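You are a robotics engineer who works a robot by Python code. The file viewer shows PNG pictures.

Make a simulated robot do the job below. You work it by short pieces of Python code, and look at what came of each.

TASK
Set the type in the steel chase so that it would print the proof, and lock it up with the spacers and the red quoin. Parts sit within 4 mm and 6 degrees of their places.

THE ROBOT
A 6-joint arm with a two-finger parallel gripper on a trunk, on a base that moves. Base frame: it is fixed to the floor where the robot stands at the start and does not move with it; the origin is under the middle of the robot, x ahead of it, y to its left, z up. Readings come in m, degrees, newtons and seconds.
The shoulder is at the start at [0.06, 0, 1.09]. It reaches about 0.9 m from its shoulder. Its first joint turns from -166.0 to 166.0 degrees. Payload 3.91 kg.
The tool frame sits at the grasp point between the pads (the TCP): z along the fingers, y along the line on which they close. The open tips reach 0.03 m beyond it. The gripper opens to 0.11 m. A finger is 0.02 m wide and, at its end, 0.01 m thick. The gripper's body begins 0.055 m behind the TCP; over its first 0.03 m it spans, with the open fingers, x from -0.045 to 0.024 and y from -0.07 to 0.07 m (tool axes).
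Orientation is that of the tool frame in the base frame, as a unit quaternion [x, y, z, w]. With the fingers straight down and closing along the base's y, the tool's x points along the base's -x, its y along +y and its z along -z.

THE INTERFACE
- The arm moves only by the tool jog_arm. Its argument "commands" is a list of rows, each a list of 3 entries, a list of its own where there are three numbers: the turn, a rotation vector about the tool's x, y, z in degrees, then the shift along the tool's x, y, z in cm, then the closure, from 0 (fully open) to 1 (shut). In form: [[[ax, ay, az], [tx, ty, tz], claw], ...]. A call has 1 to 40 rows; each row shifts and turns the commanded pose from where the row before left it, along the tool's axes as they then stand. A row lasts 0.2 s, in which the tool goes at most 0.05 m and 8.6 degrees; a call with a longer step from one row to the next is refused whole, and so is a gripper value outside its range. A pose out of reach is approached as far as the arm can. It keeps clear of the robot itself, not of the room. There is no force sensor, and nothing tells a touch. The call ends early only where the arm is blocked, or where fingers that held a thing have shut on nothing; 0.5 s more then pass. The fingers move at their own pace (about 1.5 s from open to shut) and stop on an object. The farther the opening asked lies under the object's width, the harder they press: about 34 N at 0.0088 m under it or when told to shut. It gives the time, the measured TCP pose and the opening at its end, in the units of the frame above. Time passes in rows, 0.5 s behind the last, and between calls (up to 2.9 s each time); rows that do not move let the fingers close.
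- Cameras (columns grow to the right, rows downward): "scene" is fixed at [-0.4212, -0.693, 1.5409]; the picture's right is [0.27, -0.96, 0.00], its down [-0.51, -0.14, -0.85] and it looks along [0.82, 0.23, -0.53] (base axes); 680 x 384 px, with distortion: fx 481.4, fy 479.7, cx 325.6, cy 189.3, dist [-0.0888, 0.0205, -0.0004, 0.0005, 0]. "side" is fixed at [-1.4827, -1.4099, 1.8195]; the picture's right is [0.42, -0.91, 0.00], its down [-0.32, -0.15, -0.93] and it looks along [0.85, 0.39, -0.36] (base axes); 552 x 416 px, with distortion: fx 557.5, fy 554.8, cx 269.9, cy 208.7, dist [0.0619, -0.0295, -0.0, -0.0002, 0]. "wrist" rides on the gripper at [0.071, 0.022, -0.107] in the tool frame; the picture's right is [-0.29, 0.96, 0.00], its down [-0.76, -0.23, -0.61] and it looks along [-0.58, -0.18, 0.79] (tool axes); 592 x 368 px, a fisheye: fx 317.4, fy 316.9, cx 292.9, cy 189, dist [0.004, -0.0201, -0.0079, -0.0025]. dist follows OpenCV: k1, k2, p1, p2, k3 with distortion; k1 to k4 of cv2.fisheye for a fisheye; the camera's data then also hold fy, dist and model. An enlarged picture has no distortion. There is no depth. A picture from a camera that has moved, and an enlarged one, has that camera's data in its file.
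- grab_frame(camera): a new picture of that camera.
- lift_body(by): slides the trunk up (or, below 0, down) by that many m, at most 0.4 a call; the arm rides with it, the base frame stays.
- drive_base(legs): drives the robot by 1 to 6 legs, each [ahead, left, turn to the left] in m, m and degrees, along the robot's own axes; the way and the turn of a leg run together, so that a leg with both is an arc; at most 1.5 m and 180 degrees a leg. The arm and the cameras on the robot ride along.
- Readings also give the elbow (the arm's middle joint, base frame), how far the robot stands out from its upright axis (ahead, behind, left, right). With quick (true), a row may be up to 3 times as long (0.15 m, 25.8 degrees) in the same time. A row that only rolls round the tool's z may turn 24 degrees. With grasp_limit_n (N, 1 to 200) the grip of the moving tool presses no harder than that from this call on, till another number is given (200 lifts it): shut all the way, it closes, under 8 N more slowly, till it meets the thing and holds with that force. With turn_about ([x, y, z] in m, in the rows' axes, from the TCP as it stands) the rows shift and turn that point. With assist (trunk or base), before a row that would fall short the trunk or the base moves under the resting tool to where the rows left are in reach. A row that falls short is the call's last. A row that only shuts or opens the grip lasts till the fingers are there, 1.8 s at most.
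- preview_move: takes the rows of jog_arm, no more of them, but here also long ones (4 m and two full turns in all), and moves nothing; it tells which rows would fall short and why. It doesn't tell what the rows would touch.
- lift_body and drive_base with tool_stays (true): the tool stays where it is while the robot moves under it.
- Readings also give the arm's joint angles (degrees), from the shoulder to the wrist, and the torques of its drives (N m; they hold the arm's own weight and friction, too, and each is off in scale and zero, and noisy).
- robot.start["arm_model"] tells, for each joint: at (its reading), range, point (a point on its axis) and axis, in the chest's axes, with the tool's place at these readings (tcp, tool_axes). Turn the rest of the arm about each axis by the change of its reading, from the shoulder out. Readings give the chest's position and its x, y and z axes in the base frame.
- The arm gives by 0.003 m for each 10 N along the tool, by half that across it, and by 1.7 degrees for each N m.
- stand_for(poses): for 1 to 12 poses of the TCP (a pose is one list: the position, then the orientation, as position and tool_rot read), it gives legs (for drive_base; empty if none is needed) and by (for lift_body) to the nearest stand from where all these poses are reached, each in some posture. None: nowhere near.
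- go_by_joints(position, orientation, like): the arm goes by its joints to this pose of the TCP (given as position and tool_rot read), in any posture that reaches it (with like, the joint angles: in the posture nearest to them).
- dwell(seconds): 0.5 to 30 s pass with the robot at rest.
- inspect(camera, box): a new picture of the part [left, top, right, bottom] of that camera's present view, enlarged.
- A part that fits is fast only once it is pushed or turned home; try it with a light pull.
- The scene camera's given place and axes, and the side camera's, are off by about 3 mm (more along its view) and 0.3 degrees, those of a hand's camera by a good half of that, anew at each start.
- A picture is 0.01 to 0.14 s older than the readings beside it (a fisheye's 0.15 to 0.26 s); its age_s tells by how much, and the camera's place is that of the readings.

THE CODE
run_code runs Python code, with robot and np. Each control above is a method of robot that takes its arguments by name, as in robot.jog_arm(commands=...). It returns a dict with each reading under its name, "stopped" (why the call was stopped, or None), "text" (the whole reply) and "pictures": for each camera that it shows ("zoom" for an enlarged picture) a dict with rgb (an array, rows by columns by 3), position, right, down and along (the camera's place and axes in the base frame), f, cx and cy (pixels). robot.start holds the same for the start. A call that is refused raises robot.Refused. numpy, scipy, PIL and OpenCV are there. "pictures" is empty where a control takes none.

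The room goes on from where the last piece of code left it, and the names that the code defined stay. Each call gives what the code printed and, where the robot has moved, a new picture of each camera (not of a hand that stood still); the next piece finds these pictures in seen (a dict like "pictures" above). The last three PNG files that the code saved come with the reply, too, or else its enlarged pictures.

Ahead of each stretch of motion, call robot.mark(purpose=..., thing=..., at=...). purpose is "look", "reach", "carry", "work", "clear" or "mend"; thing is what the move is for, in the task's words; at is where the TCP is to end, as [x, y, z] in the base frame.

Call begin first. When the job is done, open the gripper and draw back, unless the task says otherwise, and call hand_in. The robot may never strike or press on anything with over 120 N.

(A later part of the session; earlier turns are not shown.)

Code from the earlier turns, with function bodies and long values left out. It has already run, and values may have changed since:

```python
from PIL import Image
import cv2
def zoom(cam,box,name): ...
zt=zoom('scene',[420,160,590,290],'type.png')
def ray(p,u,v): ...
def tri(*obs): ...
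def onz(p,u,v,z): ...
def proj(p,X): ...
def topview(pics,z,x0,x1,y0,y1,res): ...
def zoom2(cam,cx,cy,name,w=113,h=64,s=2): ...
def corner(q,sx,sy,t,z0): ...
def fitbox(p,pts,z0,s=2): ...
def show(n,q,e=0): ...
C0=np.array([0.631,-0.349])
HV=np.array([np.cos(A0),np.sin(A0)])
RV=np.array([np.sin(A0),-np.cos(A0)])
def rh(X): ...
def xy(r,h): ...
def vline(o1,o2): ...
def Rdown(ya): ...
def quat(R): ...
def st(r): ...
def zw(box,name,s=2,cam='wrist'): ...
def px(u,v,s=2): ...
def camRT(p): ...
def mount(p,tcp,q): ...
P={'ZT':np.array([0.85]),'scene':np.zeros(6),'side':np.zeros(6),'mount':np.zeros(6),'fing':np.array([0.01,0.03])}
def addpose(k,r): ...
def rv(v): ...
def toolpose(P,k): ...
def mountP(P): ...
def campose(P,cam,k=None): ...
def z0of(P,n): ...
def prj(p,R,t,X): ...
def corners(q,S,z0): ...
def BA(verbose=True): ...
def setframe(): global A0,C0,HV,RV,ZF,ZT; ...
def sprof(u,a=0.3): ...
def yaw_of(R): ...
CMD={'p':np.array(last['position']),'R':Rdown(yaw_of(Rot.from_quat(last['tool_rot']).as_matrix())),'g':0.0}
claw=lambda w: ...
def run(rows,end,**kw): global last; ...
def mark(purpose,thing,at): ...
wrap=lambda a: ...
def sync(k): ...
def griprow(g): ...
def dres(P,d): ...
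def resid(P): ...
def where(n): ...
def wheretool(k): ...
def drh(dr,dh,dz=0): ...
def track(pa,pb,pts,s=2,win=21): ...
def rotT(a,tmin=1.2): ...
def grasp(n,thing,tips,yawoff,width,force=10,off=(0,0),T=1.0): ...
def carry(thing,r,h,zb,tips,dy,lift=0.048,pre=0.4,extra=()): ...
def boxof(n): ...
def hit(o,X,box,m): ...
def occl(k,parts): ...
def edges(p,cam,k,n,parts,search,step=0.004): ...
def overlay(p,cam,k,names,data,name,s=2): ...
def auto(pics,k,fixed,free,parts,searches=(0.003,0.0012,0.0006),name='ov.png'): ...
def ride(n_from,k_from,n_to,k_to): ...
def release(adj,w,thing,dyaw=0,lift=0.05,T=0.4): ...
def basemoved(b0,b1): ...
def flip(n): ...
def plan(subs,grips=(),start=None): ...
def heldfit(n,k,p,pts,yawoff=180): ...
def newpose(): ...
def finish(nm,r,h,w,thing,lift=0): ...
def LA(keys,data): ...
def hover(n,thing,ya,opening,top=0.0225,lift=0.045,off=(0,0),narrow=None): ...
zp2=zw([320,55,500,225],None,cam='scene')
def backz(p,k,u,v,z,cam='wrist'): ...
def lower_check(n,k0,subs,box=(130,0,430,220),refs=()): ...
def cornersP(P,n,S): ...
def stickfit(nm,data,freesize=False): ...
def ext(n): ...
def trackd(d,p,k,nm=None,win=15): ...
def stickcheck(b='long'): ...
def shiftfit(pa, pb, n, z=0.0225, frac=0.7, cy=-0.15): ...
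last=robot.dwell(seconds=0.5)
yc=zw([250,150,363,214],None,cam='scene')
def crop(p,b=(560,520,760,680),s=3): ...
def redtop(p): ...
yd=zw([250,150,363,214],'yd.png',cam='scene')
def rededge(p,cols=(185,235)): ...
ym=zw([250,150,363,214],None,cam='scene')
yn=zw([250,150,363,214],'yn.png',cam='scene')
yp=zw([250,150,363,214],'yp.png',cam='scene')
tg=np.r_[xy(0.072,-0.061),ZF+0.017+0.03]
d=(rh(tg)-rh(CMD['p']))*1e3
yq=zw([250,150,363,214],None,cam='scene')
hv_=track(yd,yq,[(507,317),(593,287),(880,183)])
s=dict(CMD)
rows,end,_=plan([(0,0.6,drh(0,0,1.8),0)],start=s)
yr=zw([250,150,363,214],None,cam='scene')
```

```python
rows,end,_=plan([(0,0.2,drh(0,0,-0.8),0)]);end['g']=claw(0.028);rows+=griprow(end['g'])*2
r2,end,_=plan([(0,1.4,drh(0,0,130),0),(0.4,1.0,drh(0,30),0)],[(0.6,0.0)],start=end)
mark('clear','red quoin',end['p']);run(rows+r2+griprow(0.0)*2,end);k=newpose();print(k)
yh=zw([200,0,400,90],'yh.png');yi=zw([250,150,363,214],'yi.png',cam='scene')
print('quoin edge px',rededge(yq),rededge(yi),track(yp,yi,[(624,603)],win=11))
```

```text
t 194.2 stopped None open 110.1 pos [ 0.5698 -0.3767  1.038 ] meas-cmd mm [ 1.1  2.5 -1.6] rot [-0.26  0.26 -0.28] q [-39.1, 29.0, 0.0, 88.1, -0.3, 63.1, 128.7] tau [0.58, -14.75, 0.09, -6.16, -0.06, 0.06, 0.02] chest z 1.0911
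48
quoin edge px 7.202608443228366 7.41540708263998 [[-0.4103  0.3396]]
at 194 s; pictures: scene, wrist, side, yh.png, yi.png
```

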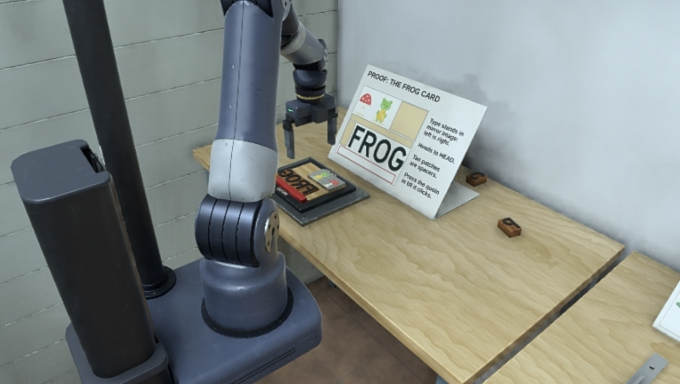

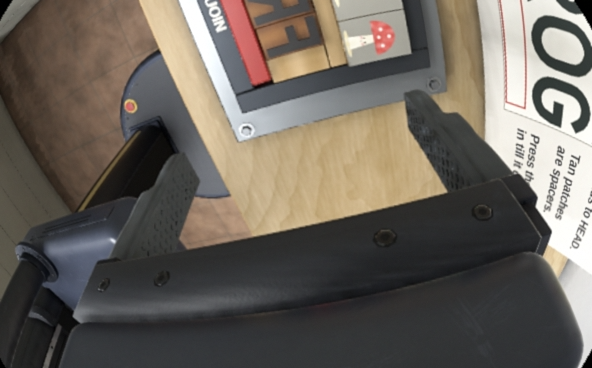

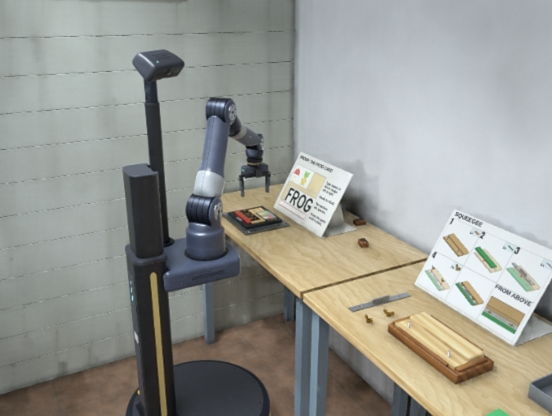

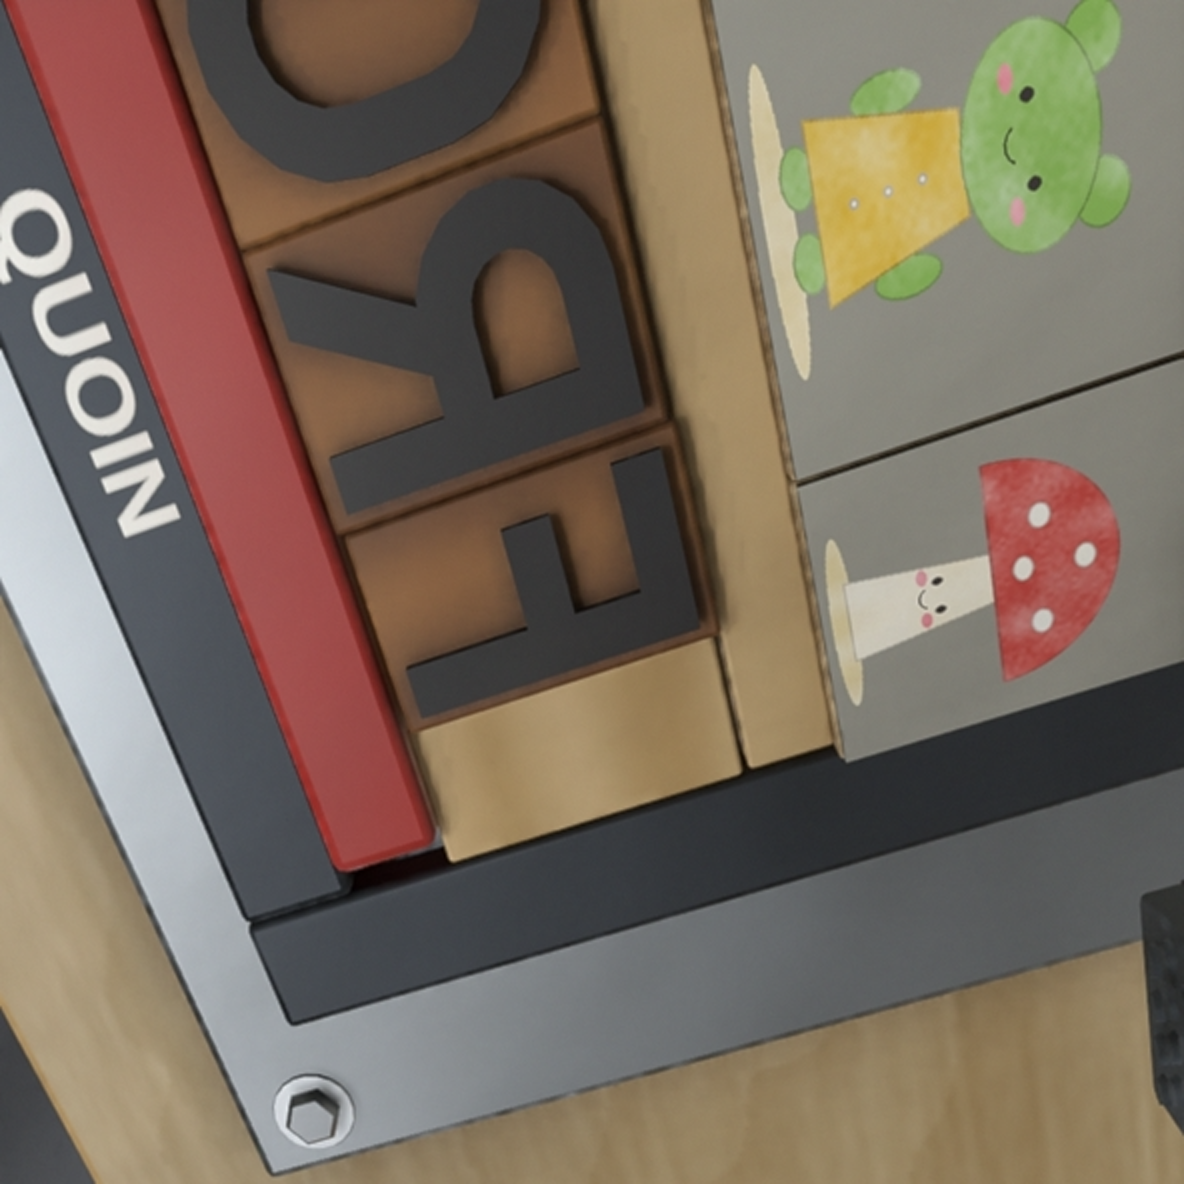

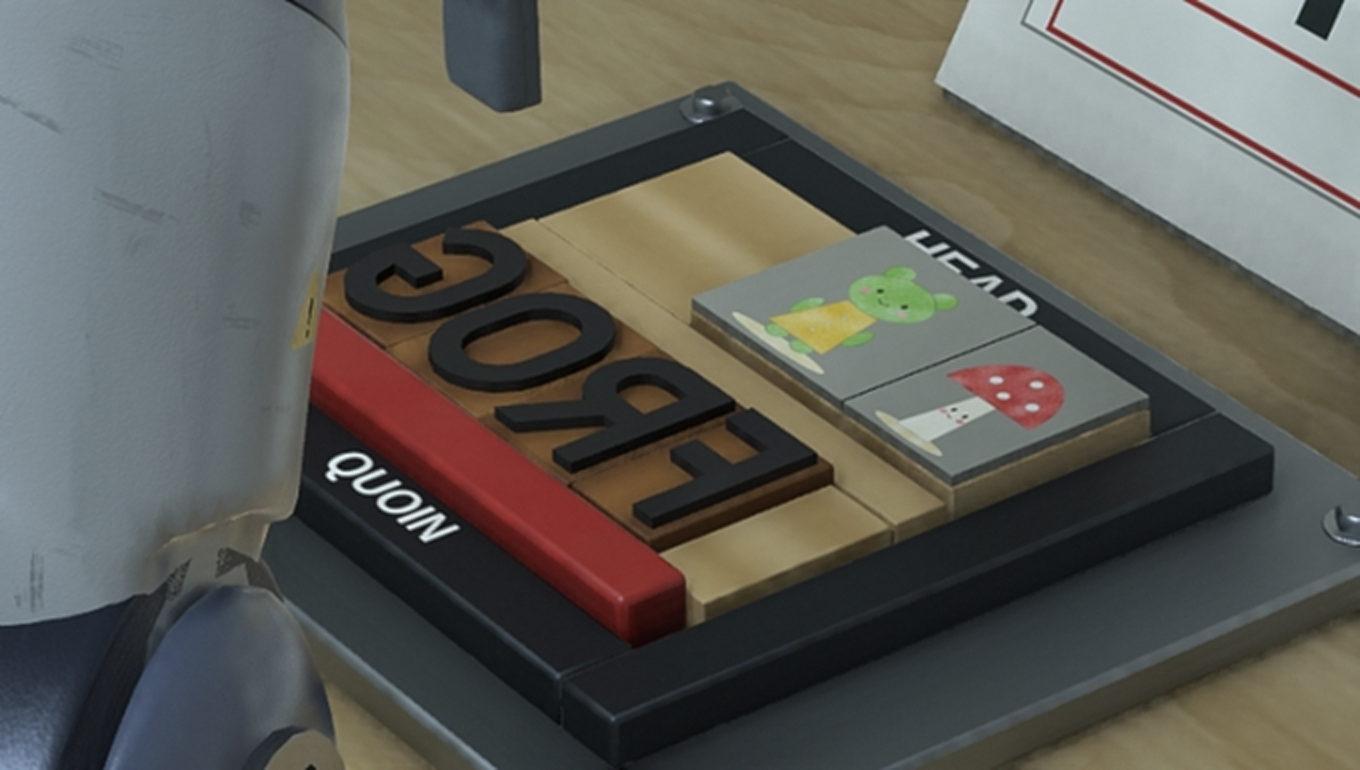

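```python
u,v=np.meshgrid(np.arange(850),np.arange(790))
rr=-(u-425)/750*P['inner'][3];hh=-(v-395)/690*P['inner'][4]
X=np.concatenate([C0+rr[...,None]*RV+hh[...,None]*HV,np.full(u.shape+(1,),ZF+0.0226)],-1)
uv=prj(yi,*campose(P,'scene'),X).astype(np.float32)
mir=cv2.remap(yi['rgb'],uv[...,0],uv[...,1],cv2.INTER_CUBIC);pr=np.array(Image.open('proofrect.png'))
e=cv2.Canny(cv2.GaussianBlur(pr,(0,0),1.5),20,50)>0
ov=(255*(mir/255.)**0.7).astype(np.uint8);ov[e]=(0,255,255)
Image.fromarray(np.hstack([pr,ov])).save('final.png')
z2=zw([320,55,500,225],None,cam='scene');z3=zw([420,160,590,290],None,cam='scene')
print('card px since last check',track(zp2,z2,[(391,368),(400,92)],s=1),'spare letters px',track(zt,z3,[(250,47),(345,182)],s=1))
```

```text
card px since last check [[ 0.0138  0.0772]
 [ 0.0038 -0.0005]] spare letters px [[ 0.0797  0.037 ]
 [-0.0032  0.0291]]
at 194 s; pictures: final.png
```

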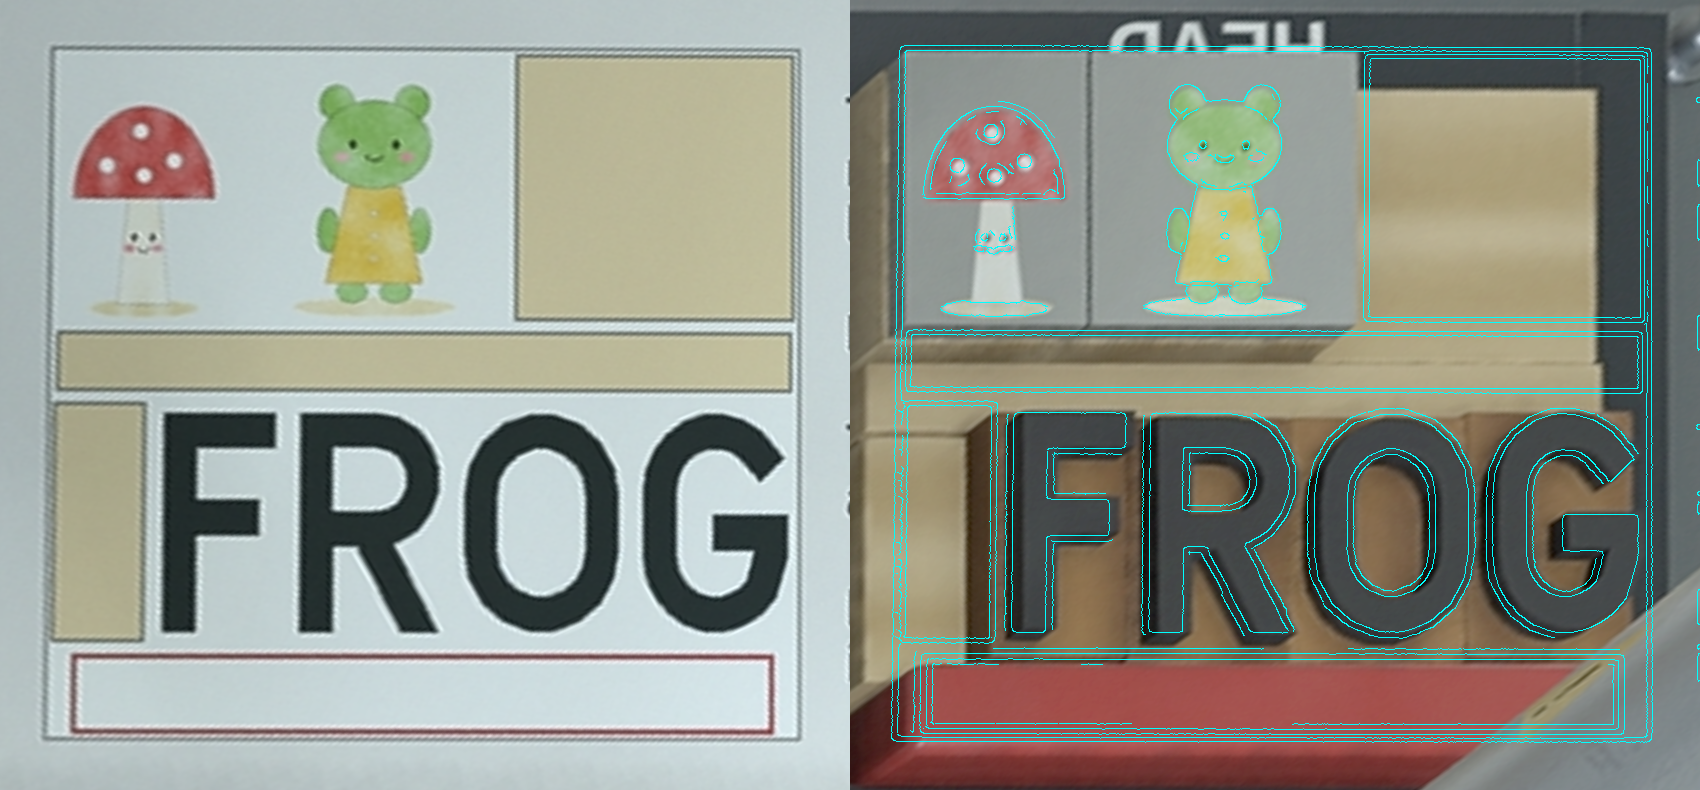

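Request:
hand_in()

```text
Handed in.
```

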